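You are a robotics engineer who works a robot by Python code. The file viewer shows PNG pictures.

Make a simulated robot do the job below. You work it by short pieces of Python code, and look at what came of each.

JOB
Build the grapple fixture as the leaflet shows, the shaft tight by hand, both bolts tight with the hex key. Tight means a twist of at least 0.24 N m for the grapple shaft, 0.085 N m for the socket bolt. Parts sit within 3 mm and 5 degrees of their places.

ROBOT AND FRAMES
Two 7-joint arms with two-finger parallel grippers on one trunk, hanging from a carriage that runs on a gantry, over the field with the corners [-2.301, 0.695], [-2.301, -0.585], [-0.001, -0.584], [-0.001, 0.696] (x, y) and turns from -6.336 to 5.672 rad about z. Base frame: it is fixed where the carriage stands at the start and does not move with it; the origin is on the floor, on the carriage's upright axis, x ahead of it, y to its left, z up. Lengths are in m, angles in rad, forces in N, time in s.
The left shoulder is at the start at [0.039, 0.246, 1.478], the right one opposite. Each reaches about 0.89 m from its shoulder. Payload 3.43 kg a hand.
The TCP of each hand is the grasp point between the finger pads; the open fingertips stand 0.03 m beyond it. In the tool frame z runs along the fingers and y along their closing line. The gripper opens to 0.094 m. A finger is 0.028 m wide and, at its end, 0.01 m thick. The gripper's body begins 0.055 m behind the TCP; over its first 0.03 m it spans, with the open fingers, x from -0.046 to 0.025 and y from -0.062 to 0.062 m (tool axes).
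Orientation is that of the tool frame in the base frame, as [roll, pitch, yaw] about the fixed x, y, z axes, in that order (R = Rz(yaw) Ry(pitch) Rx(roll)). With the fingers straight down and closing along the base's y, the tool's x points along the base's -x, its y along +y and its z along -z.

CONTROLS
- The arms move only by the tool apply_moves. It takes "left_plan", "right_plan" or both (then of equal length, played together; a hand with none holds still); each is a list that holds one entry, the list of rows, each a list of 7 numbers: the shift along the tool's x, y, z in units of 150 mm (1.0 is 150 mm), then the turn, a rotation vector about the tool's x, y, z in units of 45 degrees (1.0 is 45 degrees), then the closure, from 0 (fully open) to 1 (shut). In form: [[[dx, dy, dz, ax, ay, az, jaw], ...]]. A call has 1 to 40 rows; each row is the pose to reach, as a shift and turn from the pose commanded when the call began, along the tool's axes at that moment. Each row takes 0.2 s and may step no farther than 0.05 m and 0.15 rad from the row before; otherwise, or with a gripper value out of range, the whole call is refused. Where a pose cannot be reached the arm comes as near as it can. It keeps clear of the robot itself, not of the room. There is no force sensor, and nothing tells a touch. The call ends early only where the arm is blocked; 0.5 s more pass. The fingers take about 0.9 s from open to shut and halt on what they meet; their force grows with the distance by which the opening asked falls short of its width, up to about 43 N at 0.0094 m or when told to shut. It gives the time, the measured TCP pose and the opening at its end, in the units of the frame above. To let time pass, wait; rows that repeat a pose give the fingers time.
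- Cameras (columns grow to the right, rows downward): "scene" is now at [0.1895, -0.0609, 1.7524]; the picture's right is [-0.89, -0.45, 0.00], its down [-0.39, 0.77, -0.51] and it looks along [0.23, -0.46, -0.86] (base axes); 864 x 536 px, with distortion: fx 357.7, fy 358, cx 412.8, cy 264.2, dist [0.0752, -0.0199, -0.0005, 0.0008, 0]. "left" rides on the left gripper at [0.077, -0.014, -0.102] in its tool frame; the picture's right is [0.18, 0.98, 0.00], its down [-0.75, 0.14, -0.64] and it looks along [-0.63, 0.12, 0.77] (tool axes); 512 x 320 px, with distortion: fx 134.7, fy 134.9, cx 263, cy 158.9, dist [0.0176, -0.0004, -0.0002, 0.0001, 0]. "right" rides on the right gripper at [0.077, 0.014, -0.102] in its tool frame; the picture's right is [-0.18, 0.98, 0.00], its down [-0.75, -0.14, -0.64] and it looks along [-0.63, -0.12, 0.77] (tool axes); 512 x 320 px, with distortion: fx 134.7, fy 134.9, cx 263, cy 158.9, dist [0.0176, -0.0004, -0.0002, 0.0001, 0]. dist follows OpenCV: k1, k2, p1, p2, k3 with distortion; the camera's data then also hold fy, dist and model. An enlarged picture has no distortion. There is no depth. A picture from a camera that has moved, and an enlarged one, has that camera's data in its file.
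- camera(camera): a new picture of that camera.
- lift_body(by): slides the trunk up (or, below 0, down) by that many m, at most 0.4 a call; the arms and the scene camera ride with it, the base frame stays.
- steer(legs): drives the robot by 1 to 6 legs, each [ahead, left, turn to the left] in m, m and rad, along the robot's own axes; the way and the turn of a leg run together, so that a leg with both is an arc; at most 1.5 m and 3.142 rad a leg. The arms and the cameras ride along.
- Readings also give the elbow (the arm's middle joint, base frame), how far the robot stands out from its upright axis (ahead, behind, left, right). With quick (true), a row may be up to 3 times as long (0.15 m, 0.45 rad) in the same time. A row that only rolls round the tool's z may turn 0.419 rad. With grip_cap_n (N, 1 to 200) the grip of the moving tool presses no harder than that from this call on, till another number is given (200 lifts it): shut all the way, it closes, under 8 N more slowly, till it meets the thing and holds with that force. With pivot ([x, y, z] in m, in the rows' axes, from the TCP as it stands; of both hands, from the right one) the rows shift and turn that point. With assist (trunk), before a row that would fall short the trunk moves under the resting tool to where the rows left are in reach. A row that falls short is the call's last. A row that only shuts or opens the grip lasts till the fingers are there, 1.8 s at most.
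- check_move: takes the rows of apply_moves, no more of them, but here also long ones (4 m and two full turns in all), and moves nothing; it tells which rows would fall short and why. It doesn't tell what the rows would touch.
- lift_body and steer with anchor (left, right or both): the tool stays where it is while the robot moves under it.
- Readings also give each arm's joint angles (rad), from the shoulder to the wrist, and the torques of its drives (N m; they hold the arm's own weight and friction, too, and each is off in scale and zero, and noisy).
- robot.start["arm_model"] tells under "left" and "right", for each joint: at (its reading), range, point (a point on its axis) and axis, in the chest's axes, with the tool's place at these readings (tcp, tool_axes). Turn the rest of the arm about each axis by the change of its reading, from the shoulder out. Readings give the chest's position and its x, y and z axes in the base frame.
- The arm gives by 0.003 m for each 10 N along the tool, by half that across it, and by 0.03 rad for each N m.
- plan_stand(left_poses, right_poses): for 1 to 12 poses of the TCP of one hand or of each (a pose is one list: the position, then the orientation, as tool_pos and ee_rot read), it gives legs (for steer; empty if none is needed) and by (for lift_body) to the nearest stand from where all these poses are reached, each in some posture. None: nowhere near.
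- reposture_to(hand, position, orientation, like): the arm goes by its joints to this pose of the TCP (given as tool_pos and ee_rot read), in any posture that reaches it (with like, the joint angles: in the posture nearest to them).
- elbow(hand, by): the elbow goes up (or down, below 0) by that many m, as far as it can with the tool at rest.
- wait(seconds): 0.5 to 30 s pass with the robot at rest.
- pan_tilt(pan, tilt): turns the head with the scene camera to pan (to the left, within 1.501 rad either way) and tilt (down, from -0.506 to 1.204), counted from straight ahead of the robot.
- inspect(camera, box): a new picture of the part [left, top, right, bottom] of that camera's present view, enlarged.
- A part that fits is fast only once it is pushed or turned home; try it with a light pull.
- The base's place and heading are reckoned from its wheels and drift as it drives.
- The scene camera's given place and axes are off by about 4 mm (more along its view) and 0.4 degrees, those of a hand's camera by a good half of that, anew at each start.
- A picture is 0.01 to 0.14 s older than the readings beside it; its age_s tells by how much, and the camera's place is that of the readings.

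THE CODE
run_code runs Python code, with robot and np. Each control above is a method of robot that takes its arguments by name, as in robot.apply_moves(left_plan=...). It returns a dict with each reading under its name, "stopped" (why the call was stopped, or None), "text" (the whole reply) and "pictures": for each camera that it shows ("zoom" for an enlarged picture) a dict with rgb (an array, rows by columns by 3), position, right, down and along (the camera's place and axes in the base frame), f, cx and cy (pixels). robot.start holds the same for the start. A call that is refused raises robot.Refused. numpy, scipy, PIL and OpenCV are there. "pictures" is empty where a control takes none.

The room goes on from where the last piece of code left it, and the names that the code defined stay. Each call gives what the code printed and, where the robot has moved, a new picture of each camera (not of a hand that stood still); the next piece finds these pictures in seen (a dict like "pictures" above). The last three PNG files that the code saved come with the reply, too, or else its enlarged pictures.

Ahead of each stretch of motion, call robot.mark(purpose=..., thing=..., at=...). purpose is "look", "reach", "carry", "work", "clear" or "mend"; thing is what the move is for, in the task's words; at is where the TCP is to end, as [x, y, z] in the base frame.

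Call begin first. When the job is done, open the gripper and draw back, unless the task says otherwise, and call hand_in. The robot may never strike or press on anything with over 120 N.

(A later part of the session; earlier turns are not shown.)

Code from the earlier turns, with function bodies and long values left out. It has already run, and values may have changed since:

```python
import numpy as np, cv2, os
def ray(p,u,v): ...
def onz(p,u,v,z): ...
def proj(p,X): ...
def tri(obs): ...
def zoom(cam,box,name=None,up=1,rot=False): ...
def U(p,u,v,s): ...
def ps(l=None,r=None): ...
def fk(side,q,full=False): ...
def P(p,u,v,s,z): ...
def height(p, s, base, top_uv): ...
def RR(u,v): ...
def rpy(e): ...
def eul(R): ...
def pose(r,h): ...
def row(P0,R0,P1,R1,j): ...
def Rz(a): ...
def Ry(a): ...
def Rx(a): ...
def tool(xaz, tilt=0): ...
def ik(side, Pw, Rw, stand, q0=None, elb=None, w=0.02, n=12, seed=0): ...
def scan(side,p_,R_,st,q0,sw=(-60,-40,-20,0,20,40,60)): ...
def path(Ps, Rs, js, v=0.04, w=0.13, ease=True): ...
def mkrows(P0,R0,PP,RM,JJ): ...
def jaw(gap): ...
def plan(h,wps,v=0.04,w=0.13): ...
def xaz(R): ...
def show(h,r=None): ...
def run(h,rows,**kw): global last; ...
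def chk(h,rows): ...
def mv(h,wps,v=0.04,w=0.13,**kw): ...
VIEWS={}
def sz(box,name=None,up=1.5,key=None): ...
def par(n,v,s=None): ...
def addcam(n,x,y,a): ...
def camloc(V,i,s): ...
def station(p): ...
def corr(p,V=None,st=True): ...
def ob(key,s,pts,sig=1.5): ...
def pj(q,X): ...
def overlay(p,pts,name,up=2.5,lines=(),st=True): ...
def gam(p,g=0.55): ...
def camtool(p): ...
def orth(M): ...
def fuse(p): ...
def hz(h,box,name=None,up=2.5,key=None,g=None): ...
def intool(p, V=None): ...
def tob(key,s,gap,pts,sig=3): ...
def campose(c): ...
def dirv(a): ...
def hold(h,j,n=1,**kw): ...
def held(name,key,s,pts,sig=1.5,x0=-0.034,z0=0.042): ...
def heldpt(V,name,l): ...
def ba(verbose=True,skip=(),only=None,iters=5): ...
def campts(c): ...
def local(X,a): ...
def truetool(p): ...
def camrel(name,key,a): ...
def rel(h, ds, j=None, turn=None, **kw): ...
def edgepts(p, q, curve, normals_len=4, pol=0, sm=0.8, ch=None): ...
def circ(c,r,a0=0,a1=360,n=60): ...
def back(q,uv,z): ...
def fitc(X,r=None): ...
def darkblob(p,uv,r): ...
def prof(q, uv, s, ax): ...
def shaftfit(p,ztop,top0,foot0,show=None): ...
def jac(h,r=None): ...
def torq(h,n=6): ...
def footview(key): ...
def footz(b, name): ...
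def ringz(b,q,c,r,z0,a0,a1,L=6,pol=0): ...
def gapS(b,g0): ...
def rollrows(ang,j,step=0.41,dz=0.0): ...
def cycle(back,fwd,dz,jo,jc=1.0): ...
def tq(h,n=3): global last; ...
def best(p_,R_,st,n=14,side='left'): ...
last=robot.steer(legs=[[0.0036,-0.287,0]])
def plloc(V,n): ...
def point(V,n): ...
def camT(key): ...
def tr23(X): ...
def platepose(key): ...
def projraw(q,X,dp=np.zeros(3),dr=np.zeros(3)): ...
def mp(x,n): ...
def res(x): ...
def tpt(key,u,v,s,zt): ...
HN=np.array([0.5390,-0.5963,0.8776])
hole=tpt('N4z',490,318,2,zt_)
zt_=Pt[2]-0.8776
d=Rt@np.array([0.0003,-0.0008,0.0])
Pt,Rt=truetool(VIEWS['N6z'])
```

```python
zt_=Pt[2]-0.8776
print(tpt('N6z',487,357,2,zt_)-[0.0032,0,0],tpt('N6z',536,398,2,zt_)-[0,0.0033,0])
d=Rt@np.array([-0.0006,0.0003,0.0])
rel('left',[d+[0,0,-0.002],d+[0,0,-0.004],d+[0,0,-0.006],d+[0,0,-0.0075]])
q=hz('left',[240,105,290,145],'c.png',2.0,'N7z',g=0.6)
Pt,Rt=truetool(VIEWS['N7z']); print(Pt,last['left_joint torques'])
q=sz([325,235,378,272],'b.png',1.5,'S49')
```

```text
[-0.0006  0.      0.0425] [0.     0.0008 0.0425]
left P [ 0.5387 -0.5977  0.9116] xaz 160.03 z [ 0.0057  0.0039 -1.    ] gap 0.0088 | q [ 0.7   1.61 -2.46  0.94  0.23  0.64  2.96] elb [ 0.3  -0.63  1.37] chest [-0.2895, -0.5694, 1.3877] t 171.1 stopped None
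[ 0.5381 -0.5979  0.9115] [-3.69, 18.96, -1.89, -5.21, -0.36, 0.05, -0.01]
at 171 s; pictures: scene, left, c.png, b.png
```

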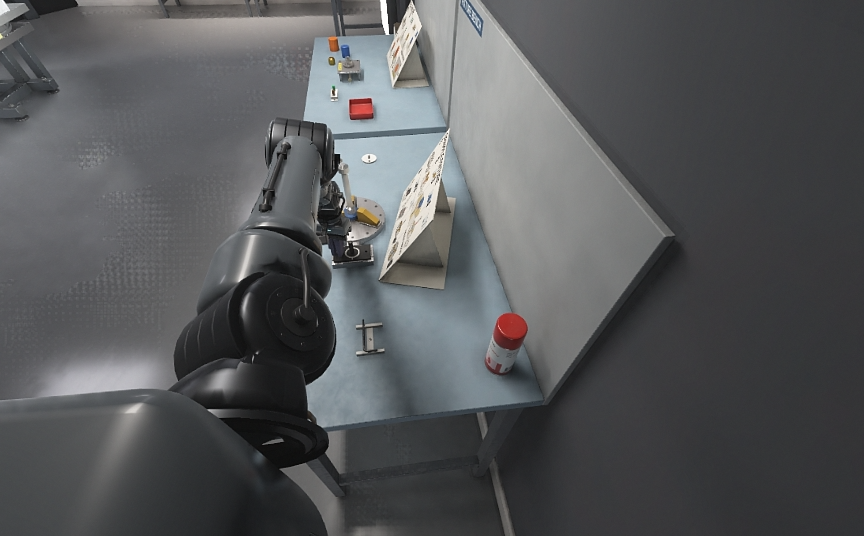

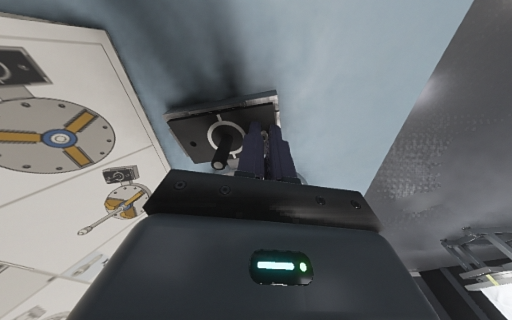

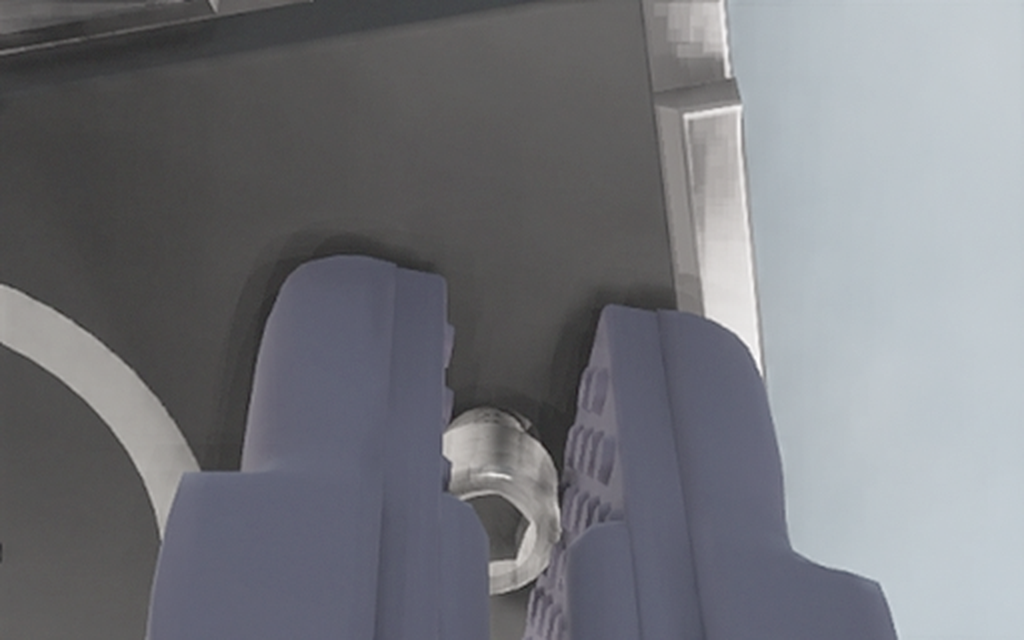

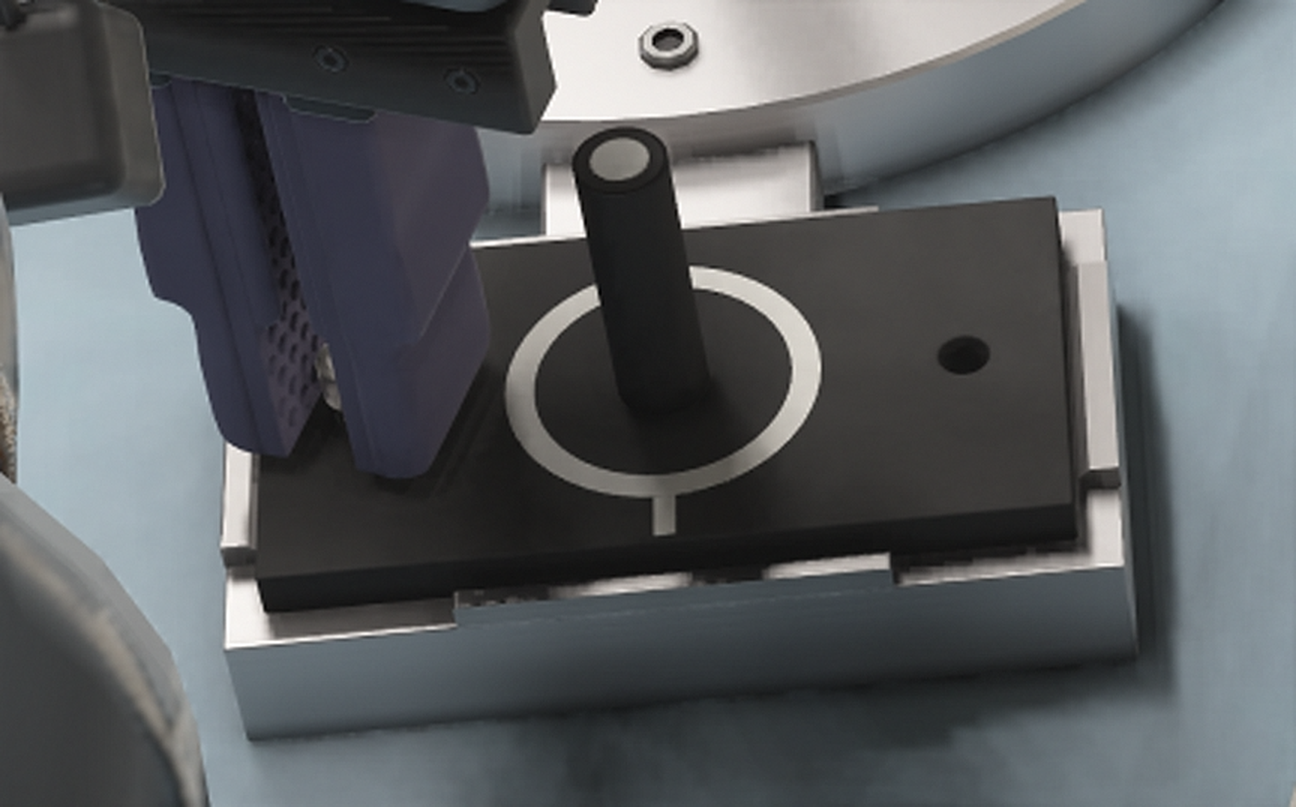

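```python
zt_=Pt[2]-0.8776
print(tpt('N7z',490,408,2,zt_)-[0.0032,0,0])
robot.mark(purpose='work',thing='socket bolt',at=[0.539,-0.596,0.909])
rel('left',[[0.0003,0.0007,-0.0012]])
print(last['left_joint torques'])
rr=rollrows(4.6,1.0,0.41,0.0008); print(np.round(rr,3)[[0,1,-1]],len(rr))
run('left',rr)
print(last['left_joint torques'])
q=hz('left',[240,105,290,145],'c.png',2.0,'N8z',g=0.6)
Pt,Rt=truetool(VIEWS['N8z']); print(Pt)
q=sz([305,170,425,285],'b.png',1.7,'S50')
```

```text
[-0.      0.0001  0.0339]
left P [ 0.5389 -0.5976  0.9116] xaz 160.08 z [-0.003   0.0006 -1.    ] gap 0.0087 | q [ 0.69  1.59 -2.49  0.92  0.29  0.64  3.  ] elb [ 0.29 -0.62  1.36] chest [-0.2895, -0.5696, 1.3879] t 171.8 stopped None
[-3.9, 17.99, -2.68, -6.07, -0.86, -0.81, -0.01]
[[0.    0.    0.    0.    0.    0.488 1.   ]
 [0.    0.    0.001 0.    0.    0.976 1.   ]
 [0.    0.    0.005 0.    0.    5.857 1.   ]] 12
left P [ 0.5391 -0.5977  0.91  ] xaz -103.76 z [-0.0033  0.0018 -1.    ] gap 0.0087 | q [ 0.39  1.58 -2.22  0.91  0.32  0.64 -1.57] elb [ 0.29 -0.63  1.36] chest [-0.2903, -0.5703, 1.3882] t 174.6 stopped None
[-3.5, 22.07, -3.24, -4.42, -1.08, -0.14, 0.04]
[ 0.5388 -0.5973  0.9107]
at 175 s; pictures: scene, left, c.png, b.png
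```

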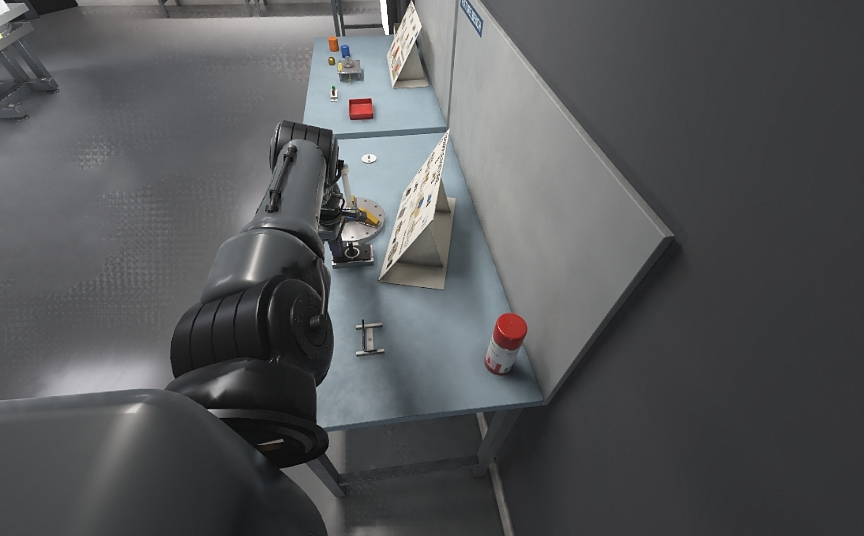

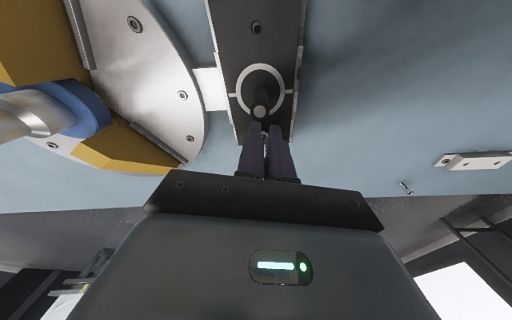

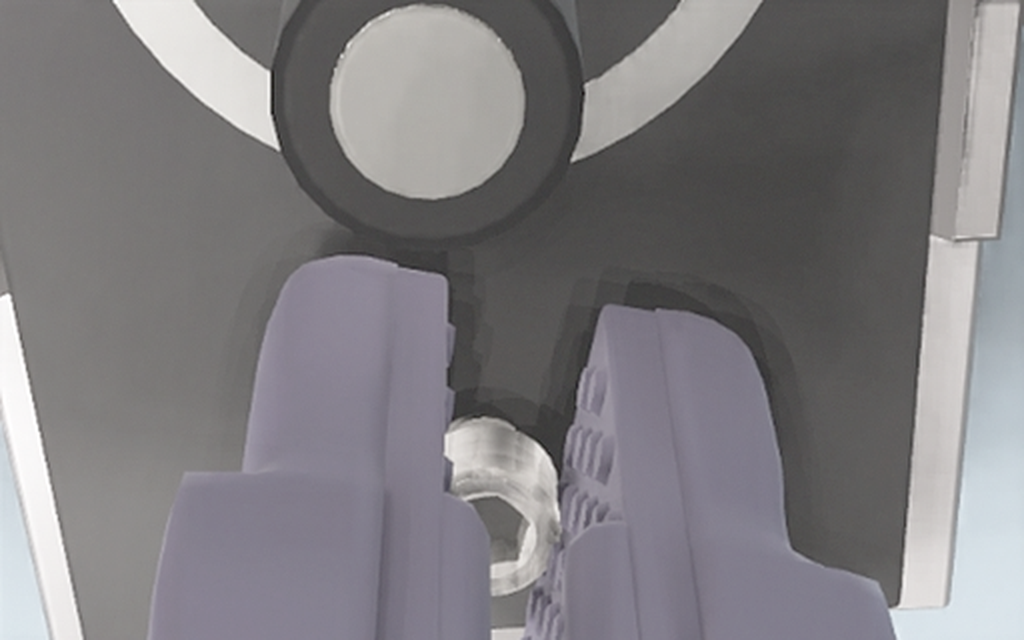

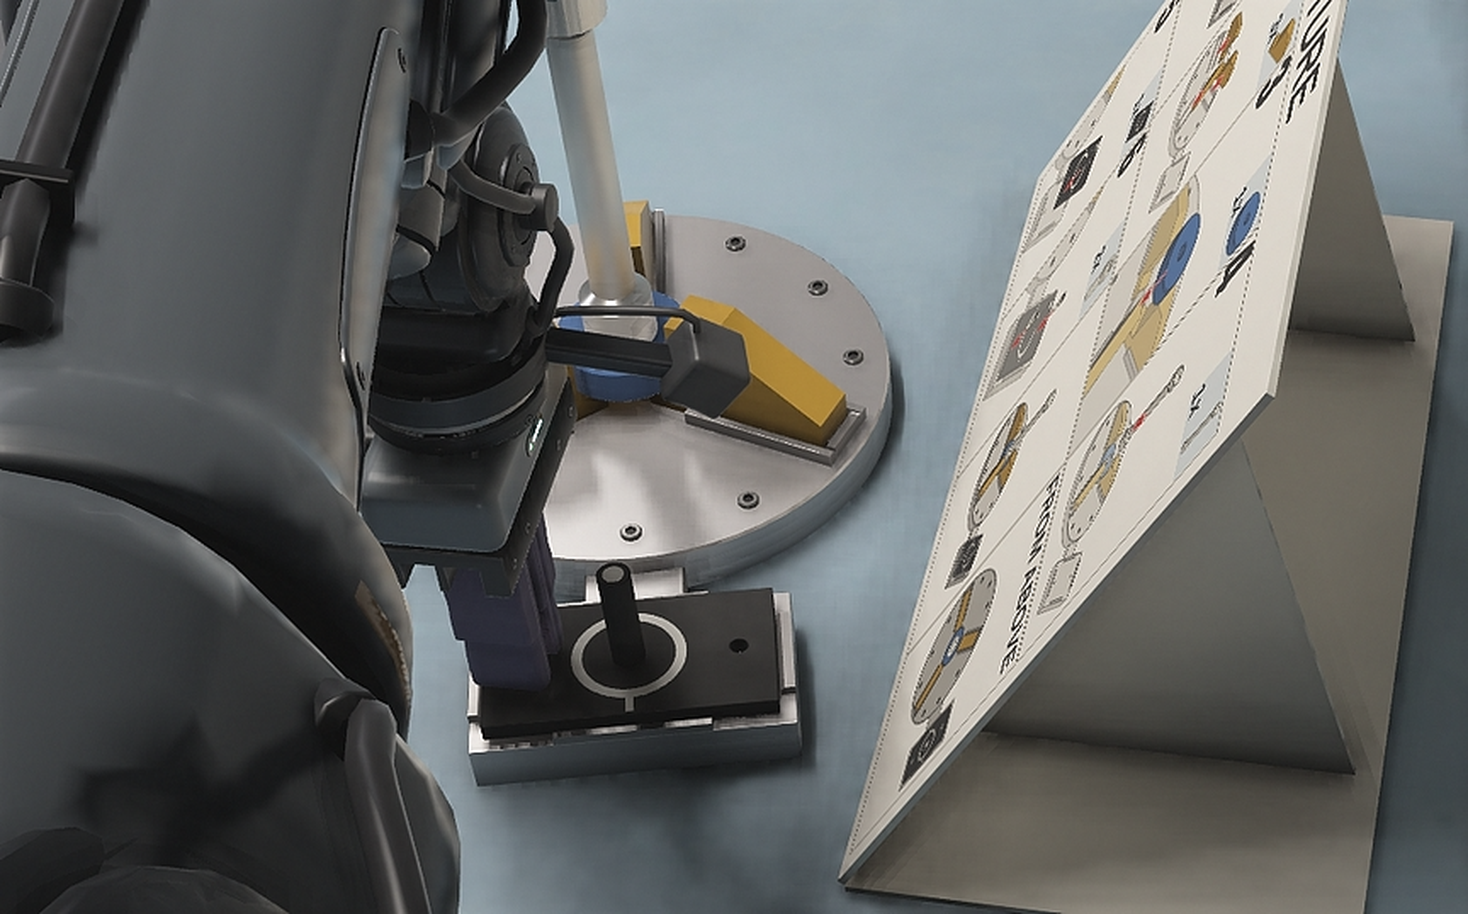

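```python
run('left',rollrows(1.3,1.0,0.41,0.0002))
Pq,_=pose(last,'left'); print(last['left_joint torques'])
hold('left',jaw(0.017))
q=hz('left',[240,105,290,145],'a.png',2.0,'N9z',g=0.6)
Pt,Rt=truetool(VIEWS['N9z']); print(Pt,last['left_joint torques'])
q=sz([325,235,378,272],'b.png',1.5,'S51')
```

```text
left P [ 0.5388 -0.5972  0.9097] xaz -178.13 z [ 0.0011 -0.0046 -1.    ] gap 0.0087 | q [ 0.31  1.58 -2.15  0.92  0.34  0.63 -2.86] elb [ 0.29 -0.63  1.36] chest [-0.2903, -0.5702, 1.3882] t 175.7 stopped None
[-4.25, 22.28, -4.2, -5.14, -1.01, -0.11, -0.05]
left P [ 0.5406 -0.597   0.9097] xaz -178.13 z [ 0.0009  0.0016 -1.    ] gap 0.0166 | q [ 0.31  1.57 -2.15  0.91  0.34  0.64 -2.85] elb [ 0.29 -0.63  1.36] chest [-0.2903, -0.5698, 1.3882] t 177.3 stopped None
[ 0.5403 -0.5974  0.9092] [-2.3, 22.76, -1.51, -4.37, 0.13, -0.02, 0.01]
at 177 s; pictures: scene, left, a.png, b.png
```

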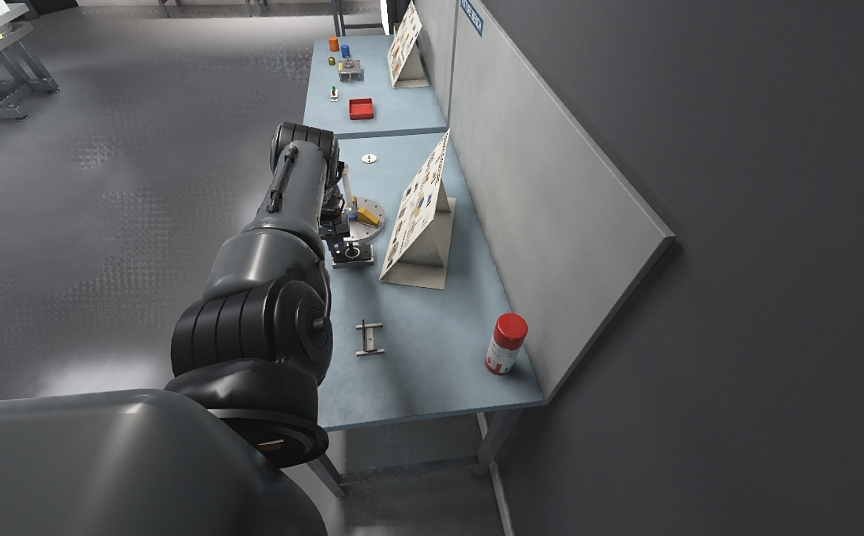

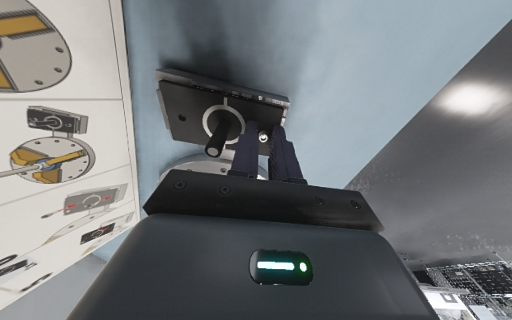

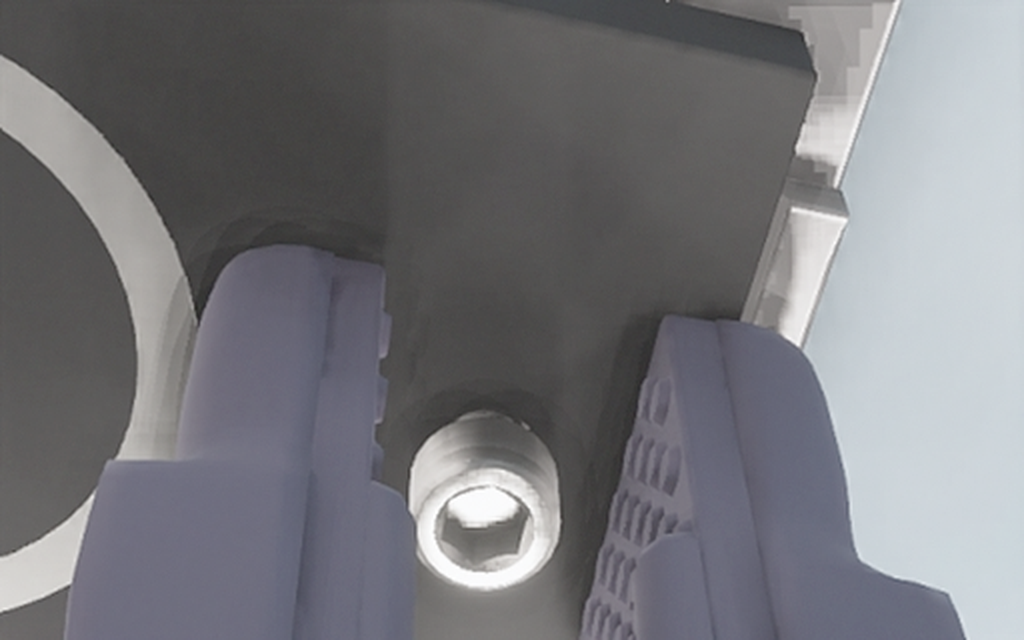

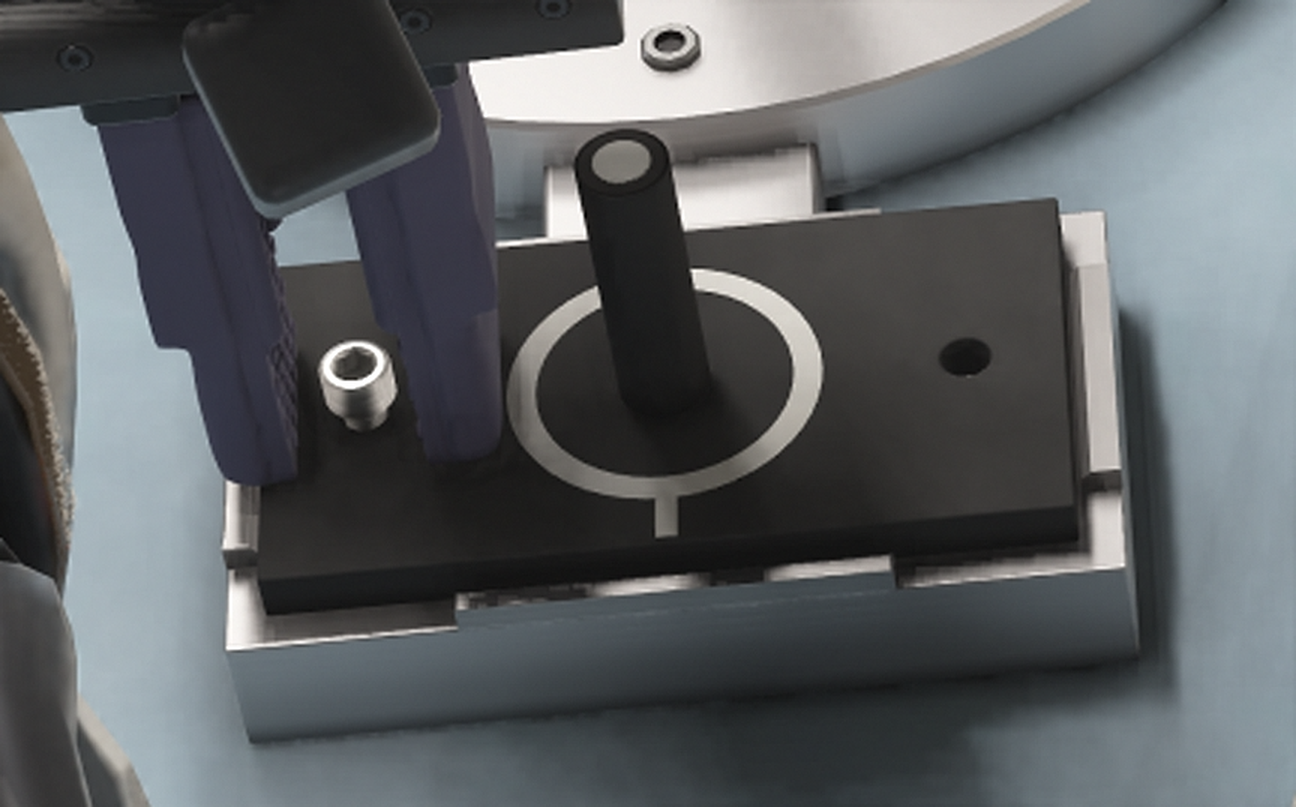

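```python
def strokerows(back,fwd,off=(0,0,0),dz=0.001,jo=None):
    jo=jaw(0.017) if jo is None else jo
    _,R0=pose(last,'left'); o=R0.T@np.array(off,float)
    rows=[]; nb=int(np.ceil(back/0.41)); nf=int(np.ceil(fwd/0.41))
    for i in range(1,nb+1):
        f=i/nb; rows.append([o[0]*f/0.15,o[1]*f/0.15,(o[2]-dz)*f/0.15,0,0,-back*f/(np.pi/4),jo])
    rows.append(rows[-1][:6]+[1.0])
    for i in range(1,nf+1):
        f=i/nf; rows.append([o[0]/0.15,o[1]/0.15,(o[2]-dz+dz*f)/0.15,0,0,(-back+fwd*f)/(np.pi/4),1.0])
    rows.append(rows[-1][:6]+[jo])
    return [[float(v) for v in r] for r in rows]
rr=strokerows(5.7,5.7,off=(-0.0013,0.0005,0.0002))
try:
    run('left',rr)
except robot.Refused as e: print('refused',e)
q=hz('left',[240,105,290,145],'a.png',2.0,'N10z',g=0.8)
Pt,Rt=truetool(VIEWS['N10z']); print(Pt,last['left_joint torques'])
q=sz([325,235,378,272],'b.png',1.5,'S52')
```

```text
left P [ 0.5374 -0.5969  0.9105] xaz -178.30 z [ 0.0008  0.0056 -1.    ] gap 0.017 | q [-0.07  1.58 -1.76  0.93  0.32  0.63 -2.87] elb [ 0.29 -0.63  1.36] chest [-0.2903, -0.5698, 1.3882] t 184.9 stopped None
[ 0.5374 -0.5972  0.9106] [-1.82, 23.76, -1.2, -5.05, -0.02, 0.21, -0.01]
at 185 s; pictures: scene, a.png, b.png
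```

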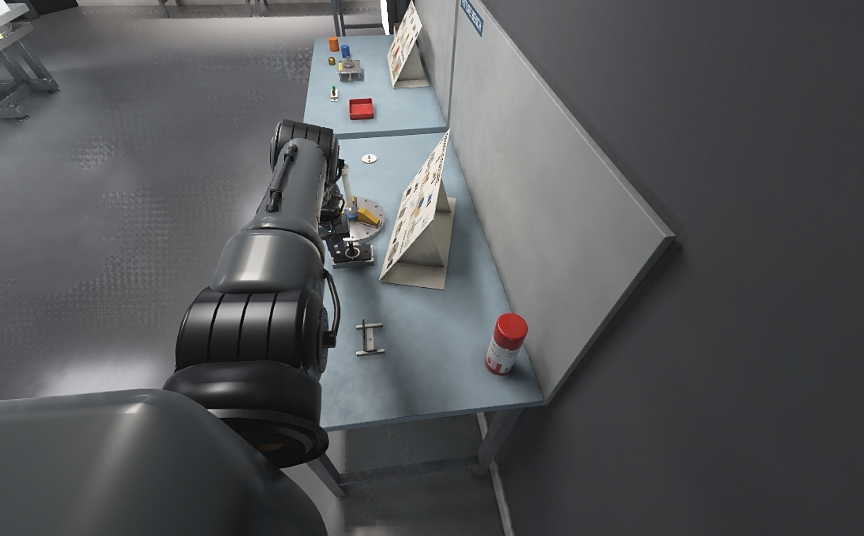

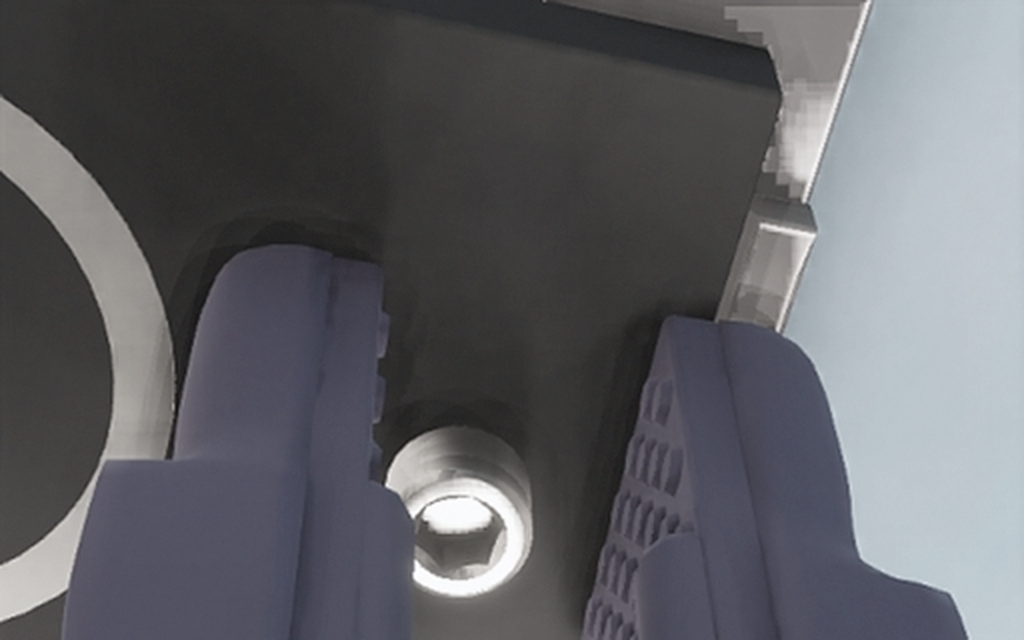

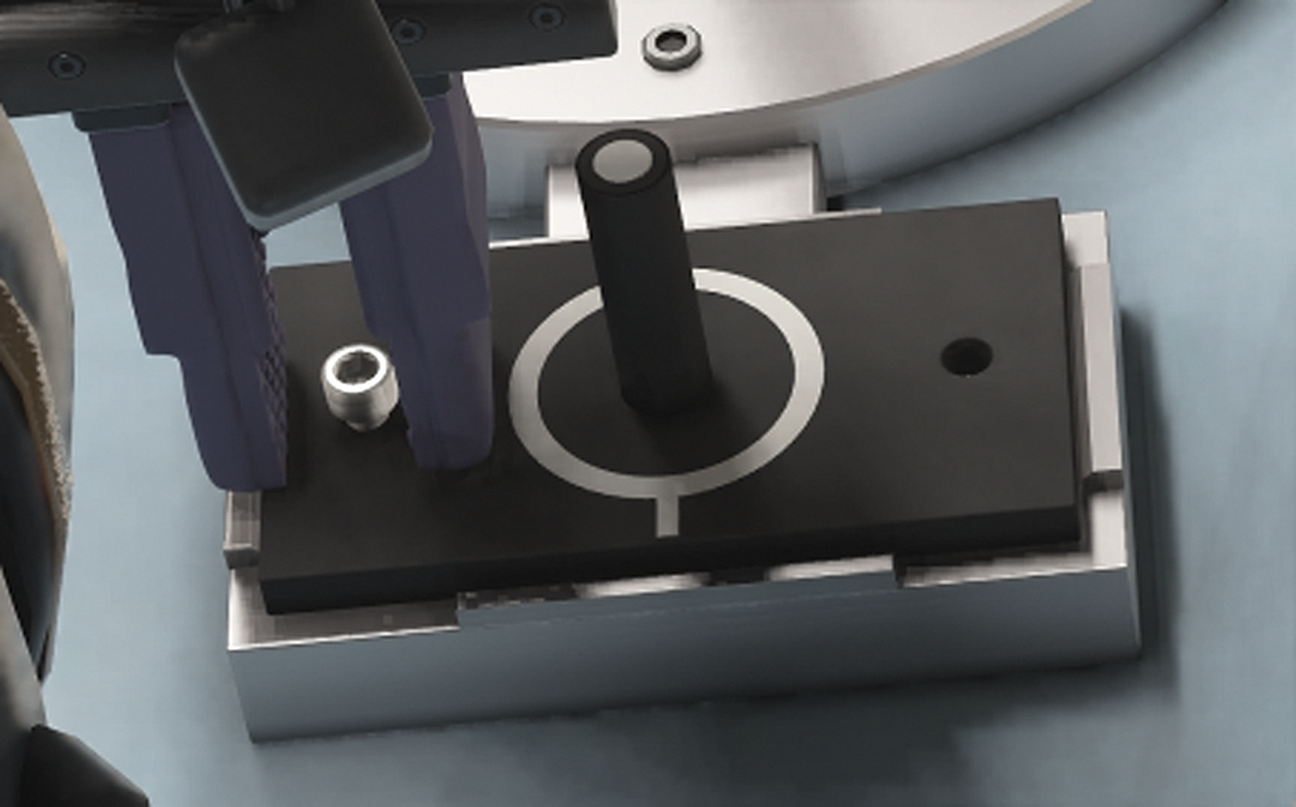

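```python
b=tpt('N10z',458,537,2,0.0241); print(b)
off=Rt@np.array([b[0],b[1]-0.0003,0]); off[2]=-0.0007; print(off)
run('left',strokerows(5.7,5.7,off=off))
q=hz('left',[240,105,290,145],'a.png',2.0,'N11z',g=0.8)
Pt,Rt=truetool(VIEWS['N11z']); print(Pt,last['left_joint torques'])
q=sz([325,235,378,272],'b.png',1.5,'S53')
```

```text
[-0.0014 -0.0013  0.0241]
[ 0.0015 -0.0016 -0.0007]
left P [ 0.5392 -0.5988  0.911 ] xaz -178.13 z [ 0.0029  0.0037 -1.    ] gap 0.0172 | q [-0.25  1.58 -1.59  0.91  0.33  0.63 -2.86] elb [ 0.29 -0.63  1.36] chest [-0.2905, -0.5695, 1.3875] t 192.3 stopped None
[ 0.539  -0.598   0.9102] [-1.38, 22.58, -1.46, -5.23, 0.01, 0.14, -0.01]
at 192 s; pictures: scene, a.png, b.png
```

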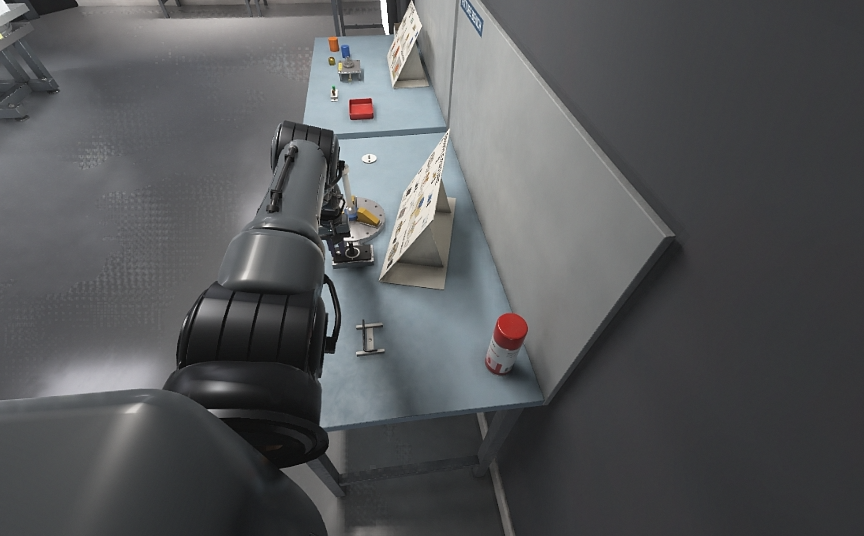

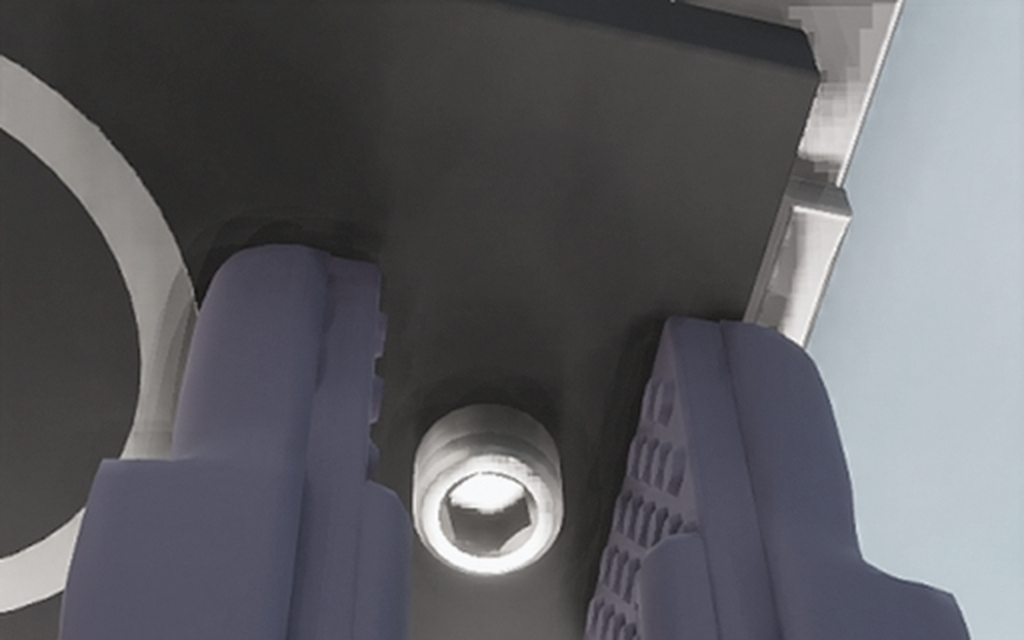

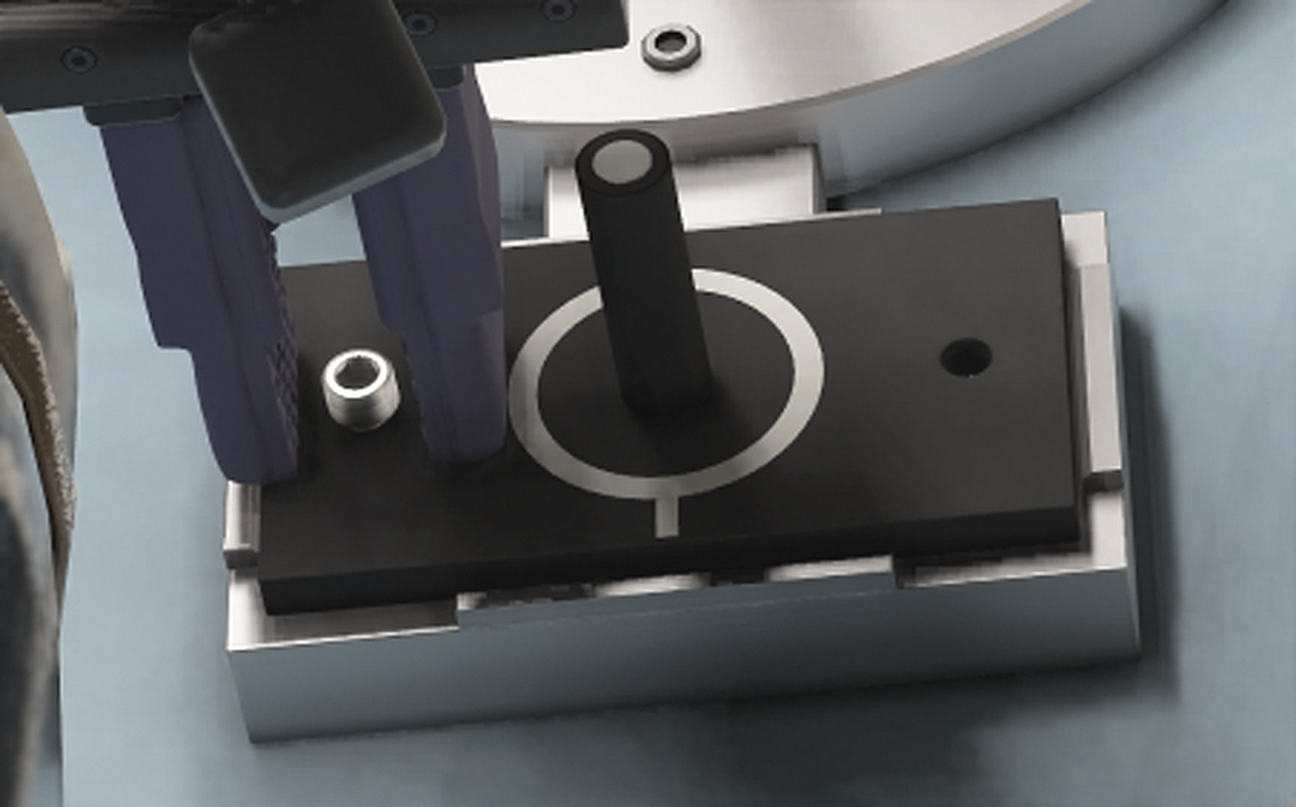

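```python
b=tpt('N11z',489,513,2,0.0245); print(b)
run('left',strokerows(5.7,5.7,off=(0,0.0002,-0.0003)),grip_cap_n=4)
q=hz('left',[240,105,290,145],'a.png',2.0,'N12z',g=1.0)
Pt,Rt=truetool(VIEWS['N12z']); print(Pt,last['left_joint torques'])
q=sz([325,235,378,272],'b.png',1.5,'S54')
```

```text
[0.0005 0.0004 0.0245]
left P [ 0.539  -0.5989  0.9109] xaz -178.08 z [-0.0022  0.0055 -1.    ] gap 0.0164 | q [-0.39  1.57 -1.45  0.91  0.33  0.64 -2.86] elb [ 0.29 -0.63  1.36] chest [-0.2905, -0.5696, 1.3875] t 200.2 stopped None
[ 0.5392 -0.5985  0.9104] [-1.77, 21.64, -1.36, -5.2, -0.09, 0.09, 0.07]
at 200 s; pictures: scene, a.png, b.png
```

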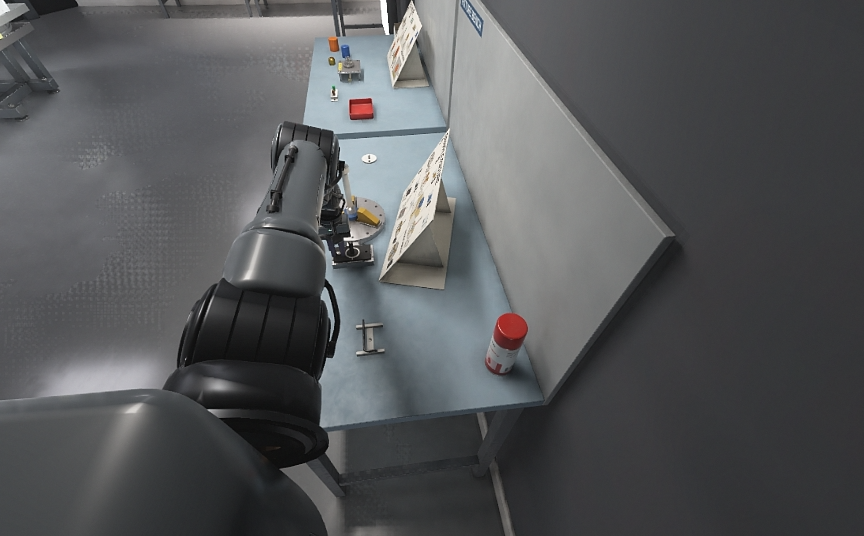

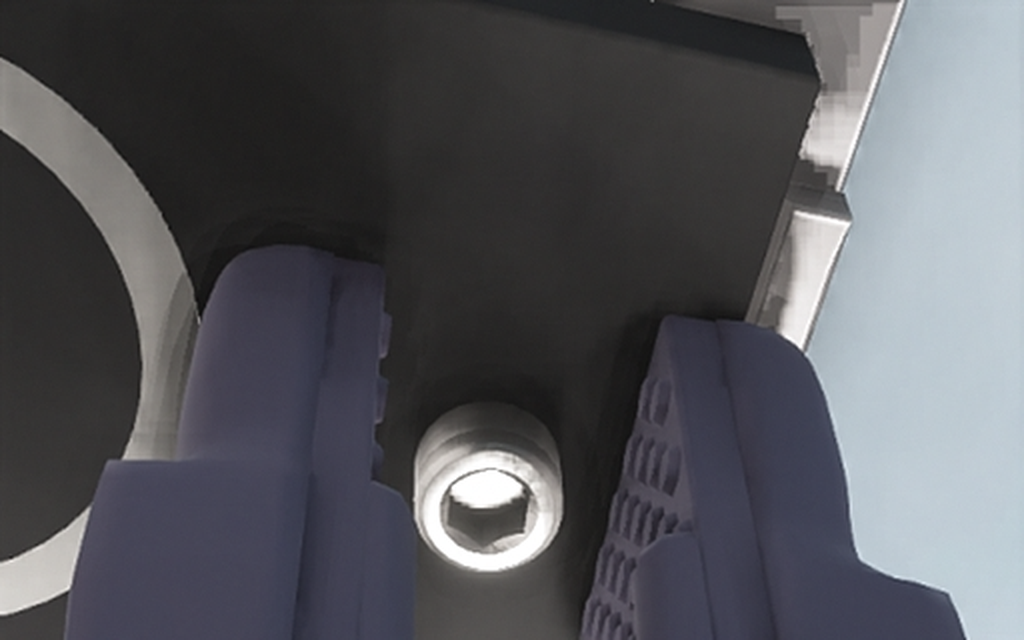

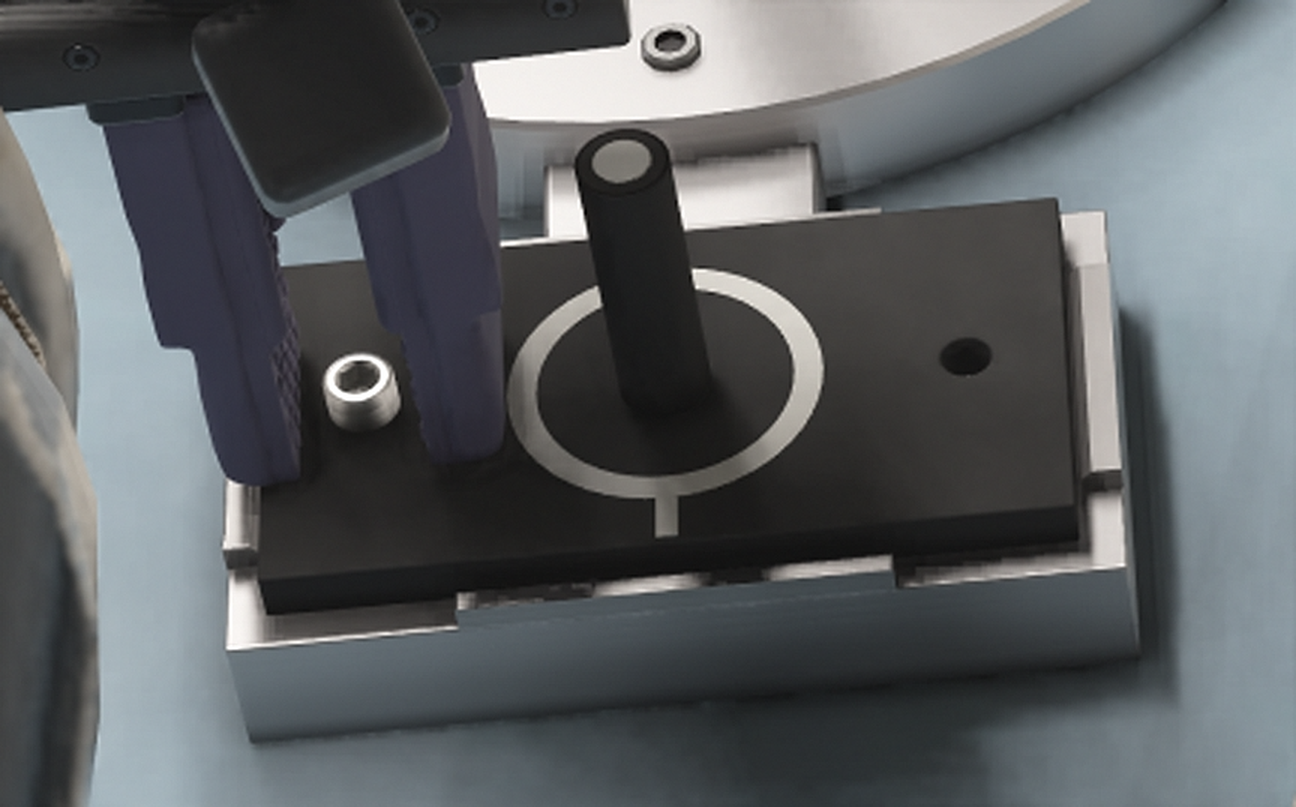

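```python
run('left',strokerows(5.7,5.7,off=(0,0.0002,-0.0003)))
q=hz('left',[240,105,290,145],'a.png',2.0,'N13z',g=1.0)
Pt,Rt=truetool(VIEWS['N13z']); print(Pt,last['left_joint torques'])
q=sz([325,235,378,272],'b.png',1.5,'S55')
```

```text
left P [ 0.5387 -0.5984  0.9106] xaz -177.79 z [ 0.0009  0.0016 -1.    ] gap 0.0164 | q [-0.48  1.57 -1.36  0.91  0.34  0.64 -2.84] elb [ 0.29 -0.63  1.36] chest [-0.2905, -0.5696, 1.3875] t 208.9 stopped None
[ 0.5394 -0.5981  0.91  ] [-2.13, 20.75, -1.75, -5.13, -0.03, 0.06, -0.01]
at 209 s; pictures: scene, a.png, b.png
```

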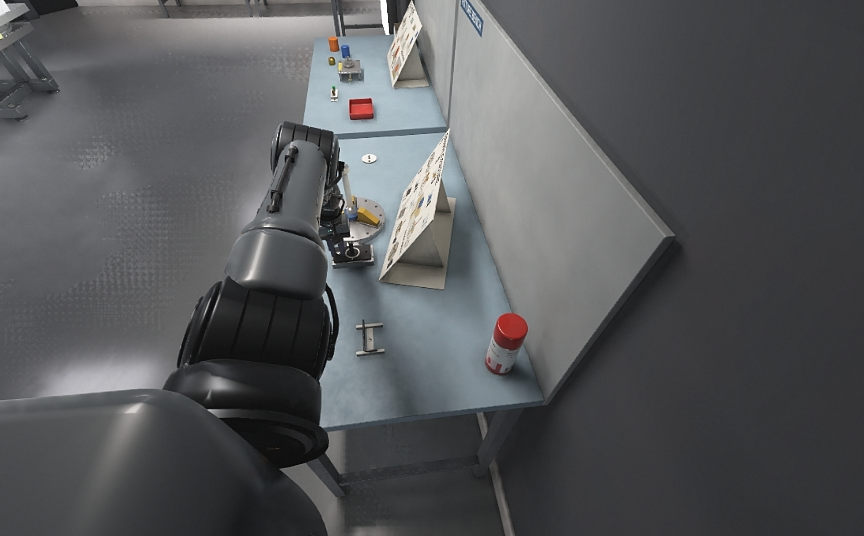

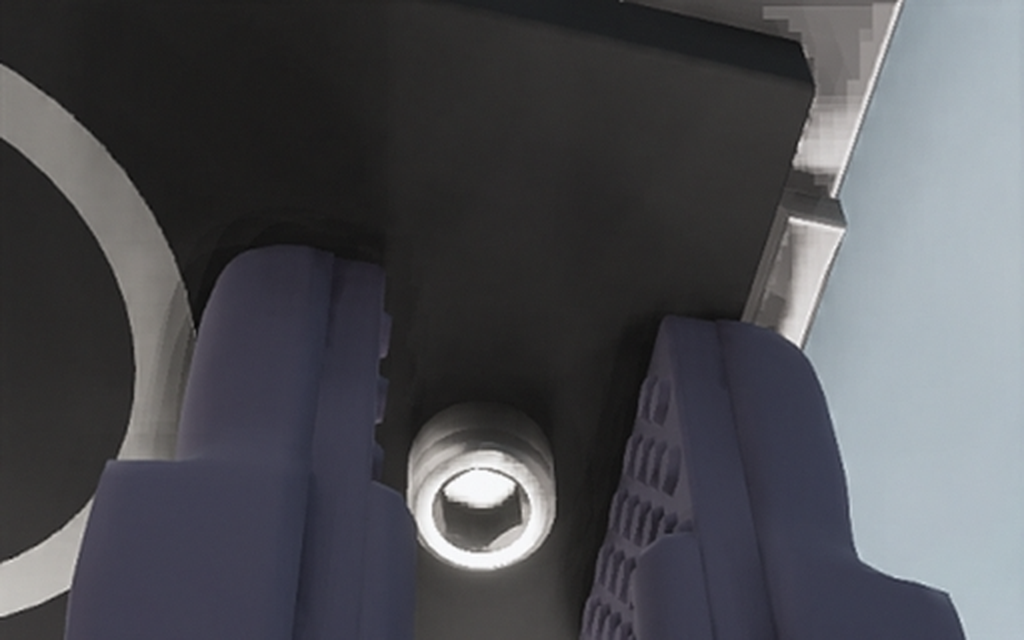

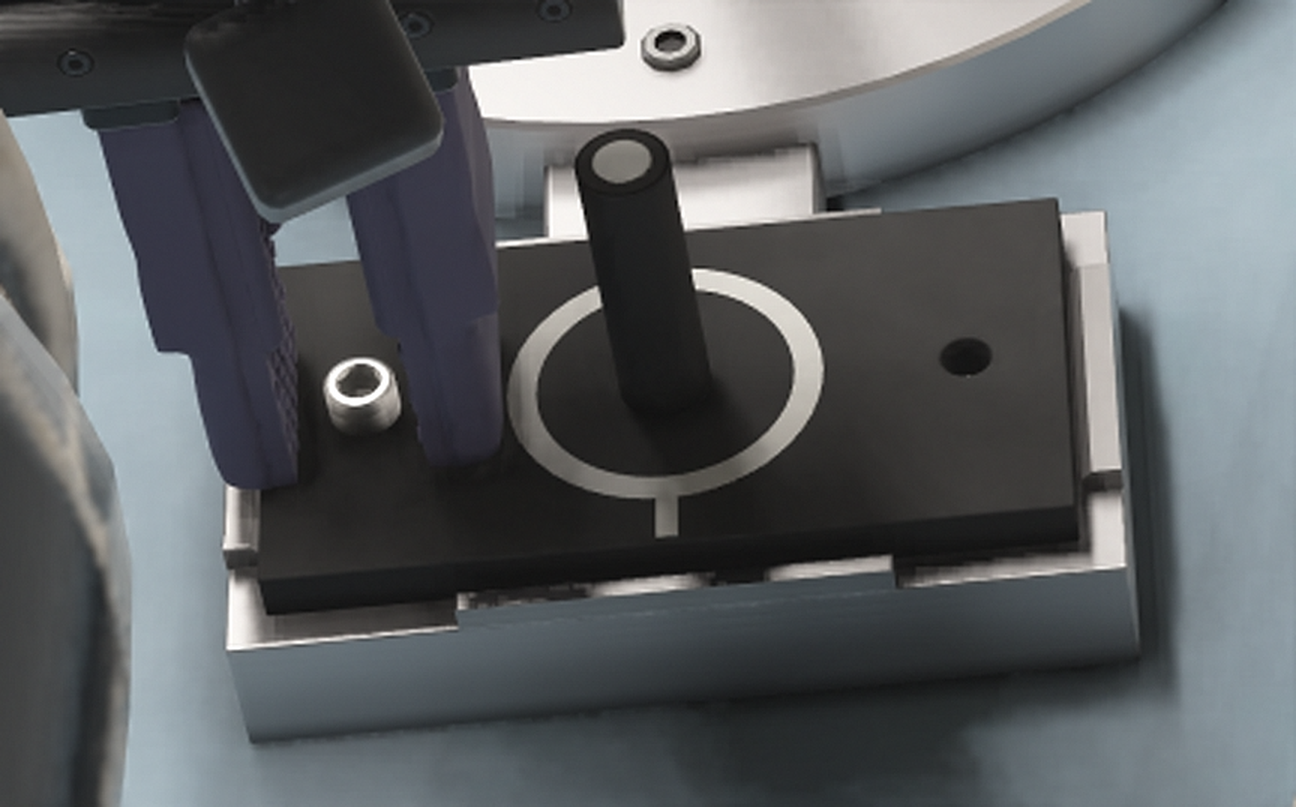

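```python
run('left',strokerows(4.5,4.5,off=(0.0002,-0.0002,-0.0003),dz=0.0005))
q=hz('left',[240,105,290,145],'a.png',2.0,'N14z',g=1.0)
Pt,Rt=truetool(VIEWS['N14z']); print(Pt,last['left_joint torques'])
q=sz([325,235,378,272],'b.png',1.5,'S56')
q=hz('left',[252,127,276,146],'c.png',2.0,'N14zz',g=1.3)
```

```text
left P [ 0.5396 -0.5967  0.9061] xaz -177.90 z [-0.003   0.0005 -1.    ] gap 0.0169 | q [-0.49  1.57 -1.35  0.9   0.34  0.64 -2.85] elb [ 0.29 -0.63  1.36] chest [-0.2905, -0.5696, 1.3875] t 215.6 stopped None
[ 0.5402 -0.5967  0.9075] [-2.07, 21.09, -1.87, -4.58, -0.03, -0.04, 0.06]
at 216 s; pictures: scene, a.png, b.png, c.png
```

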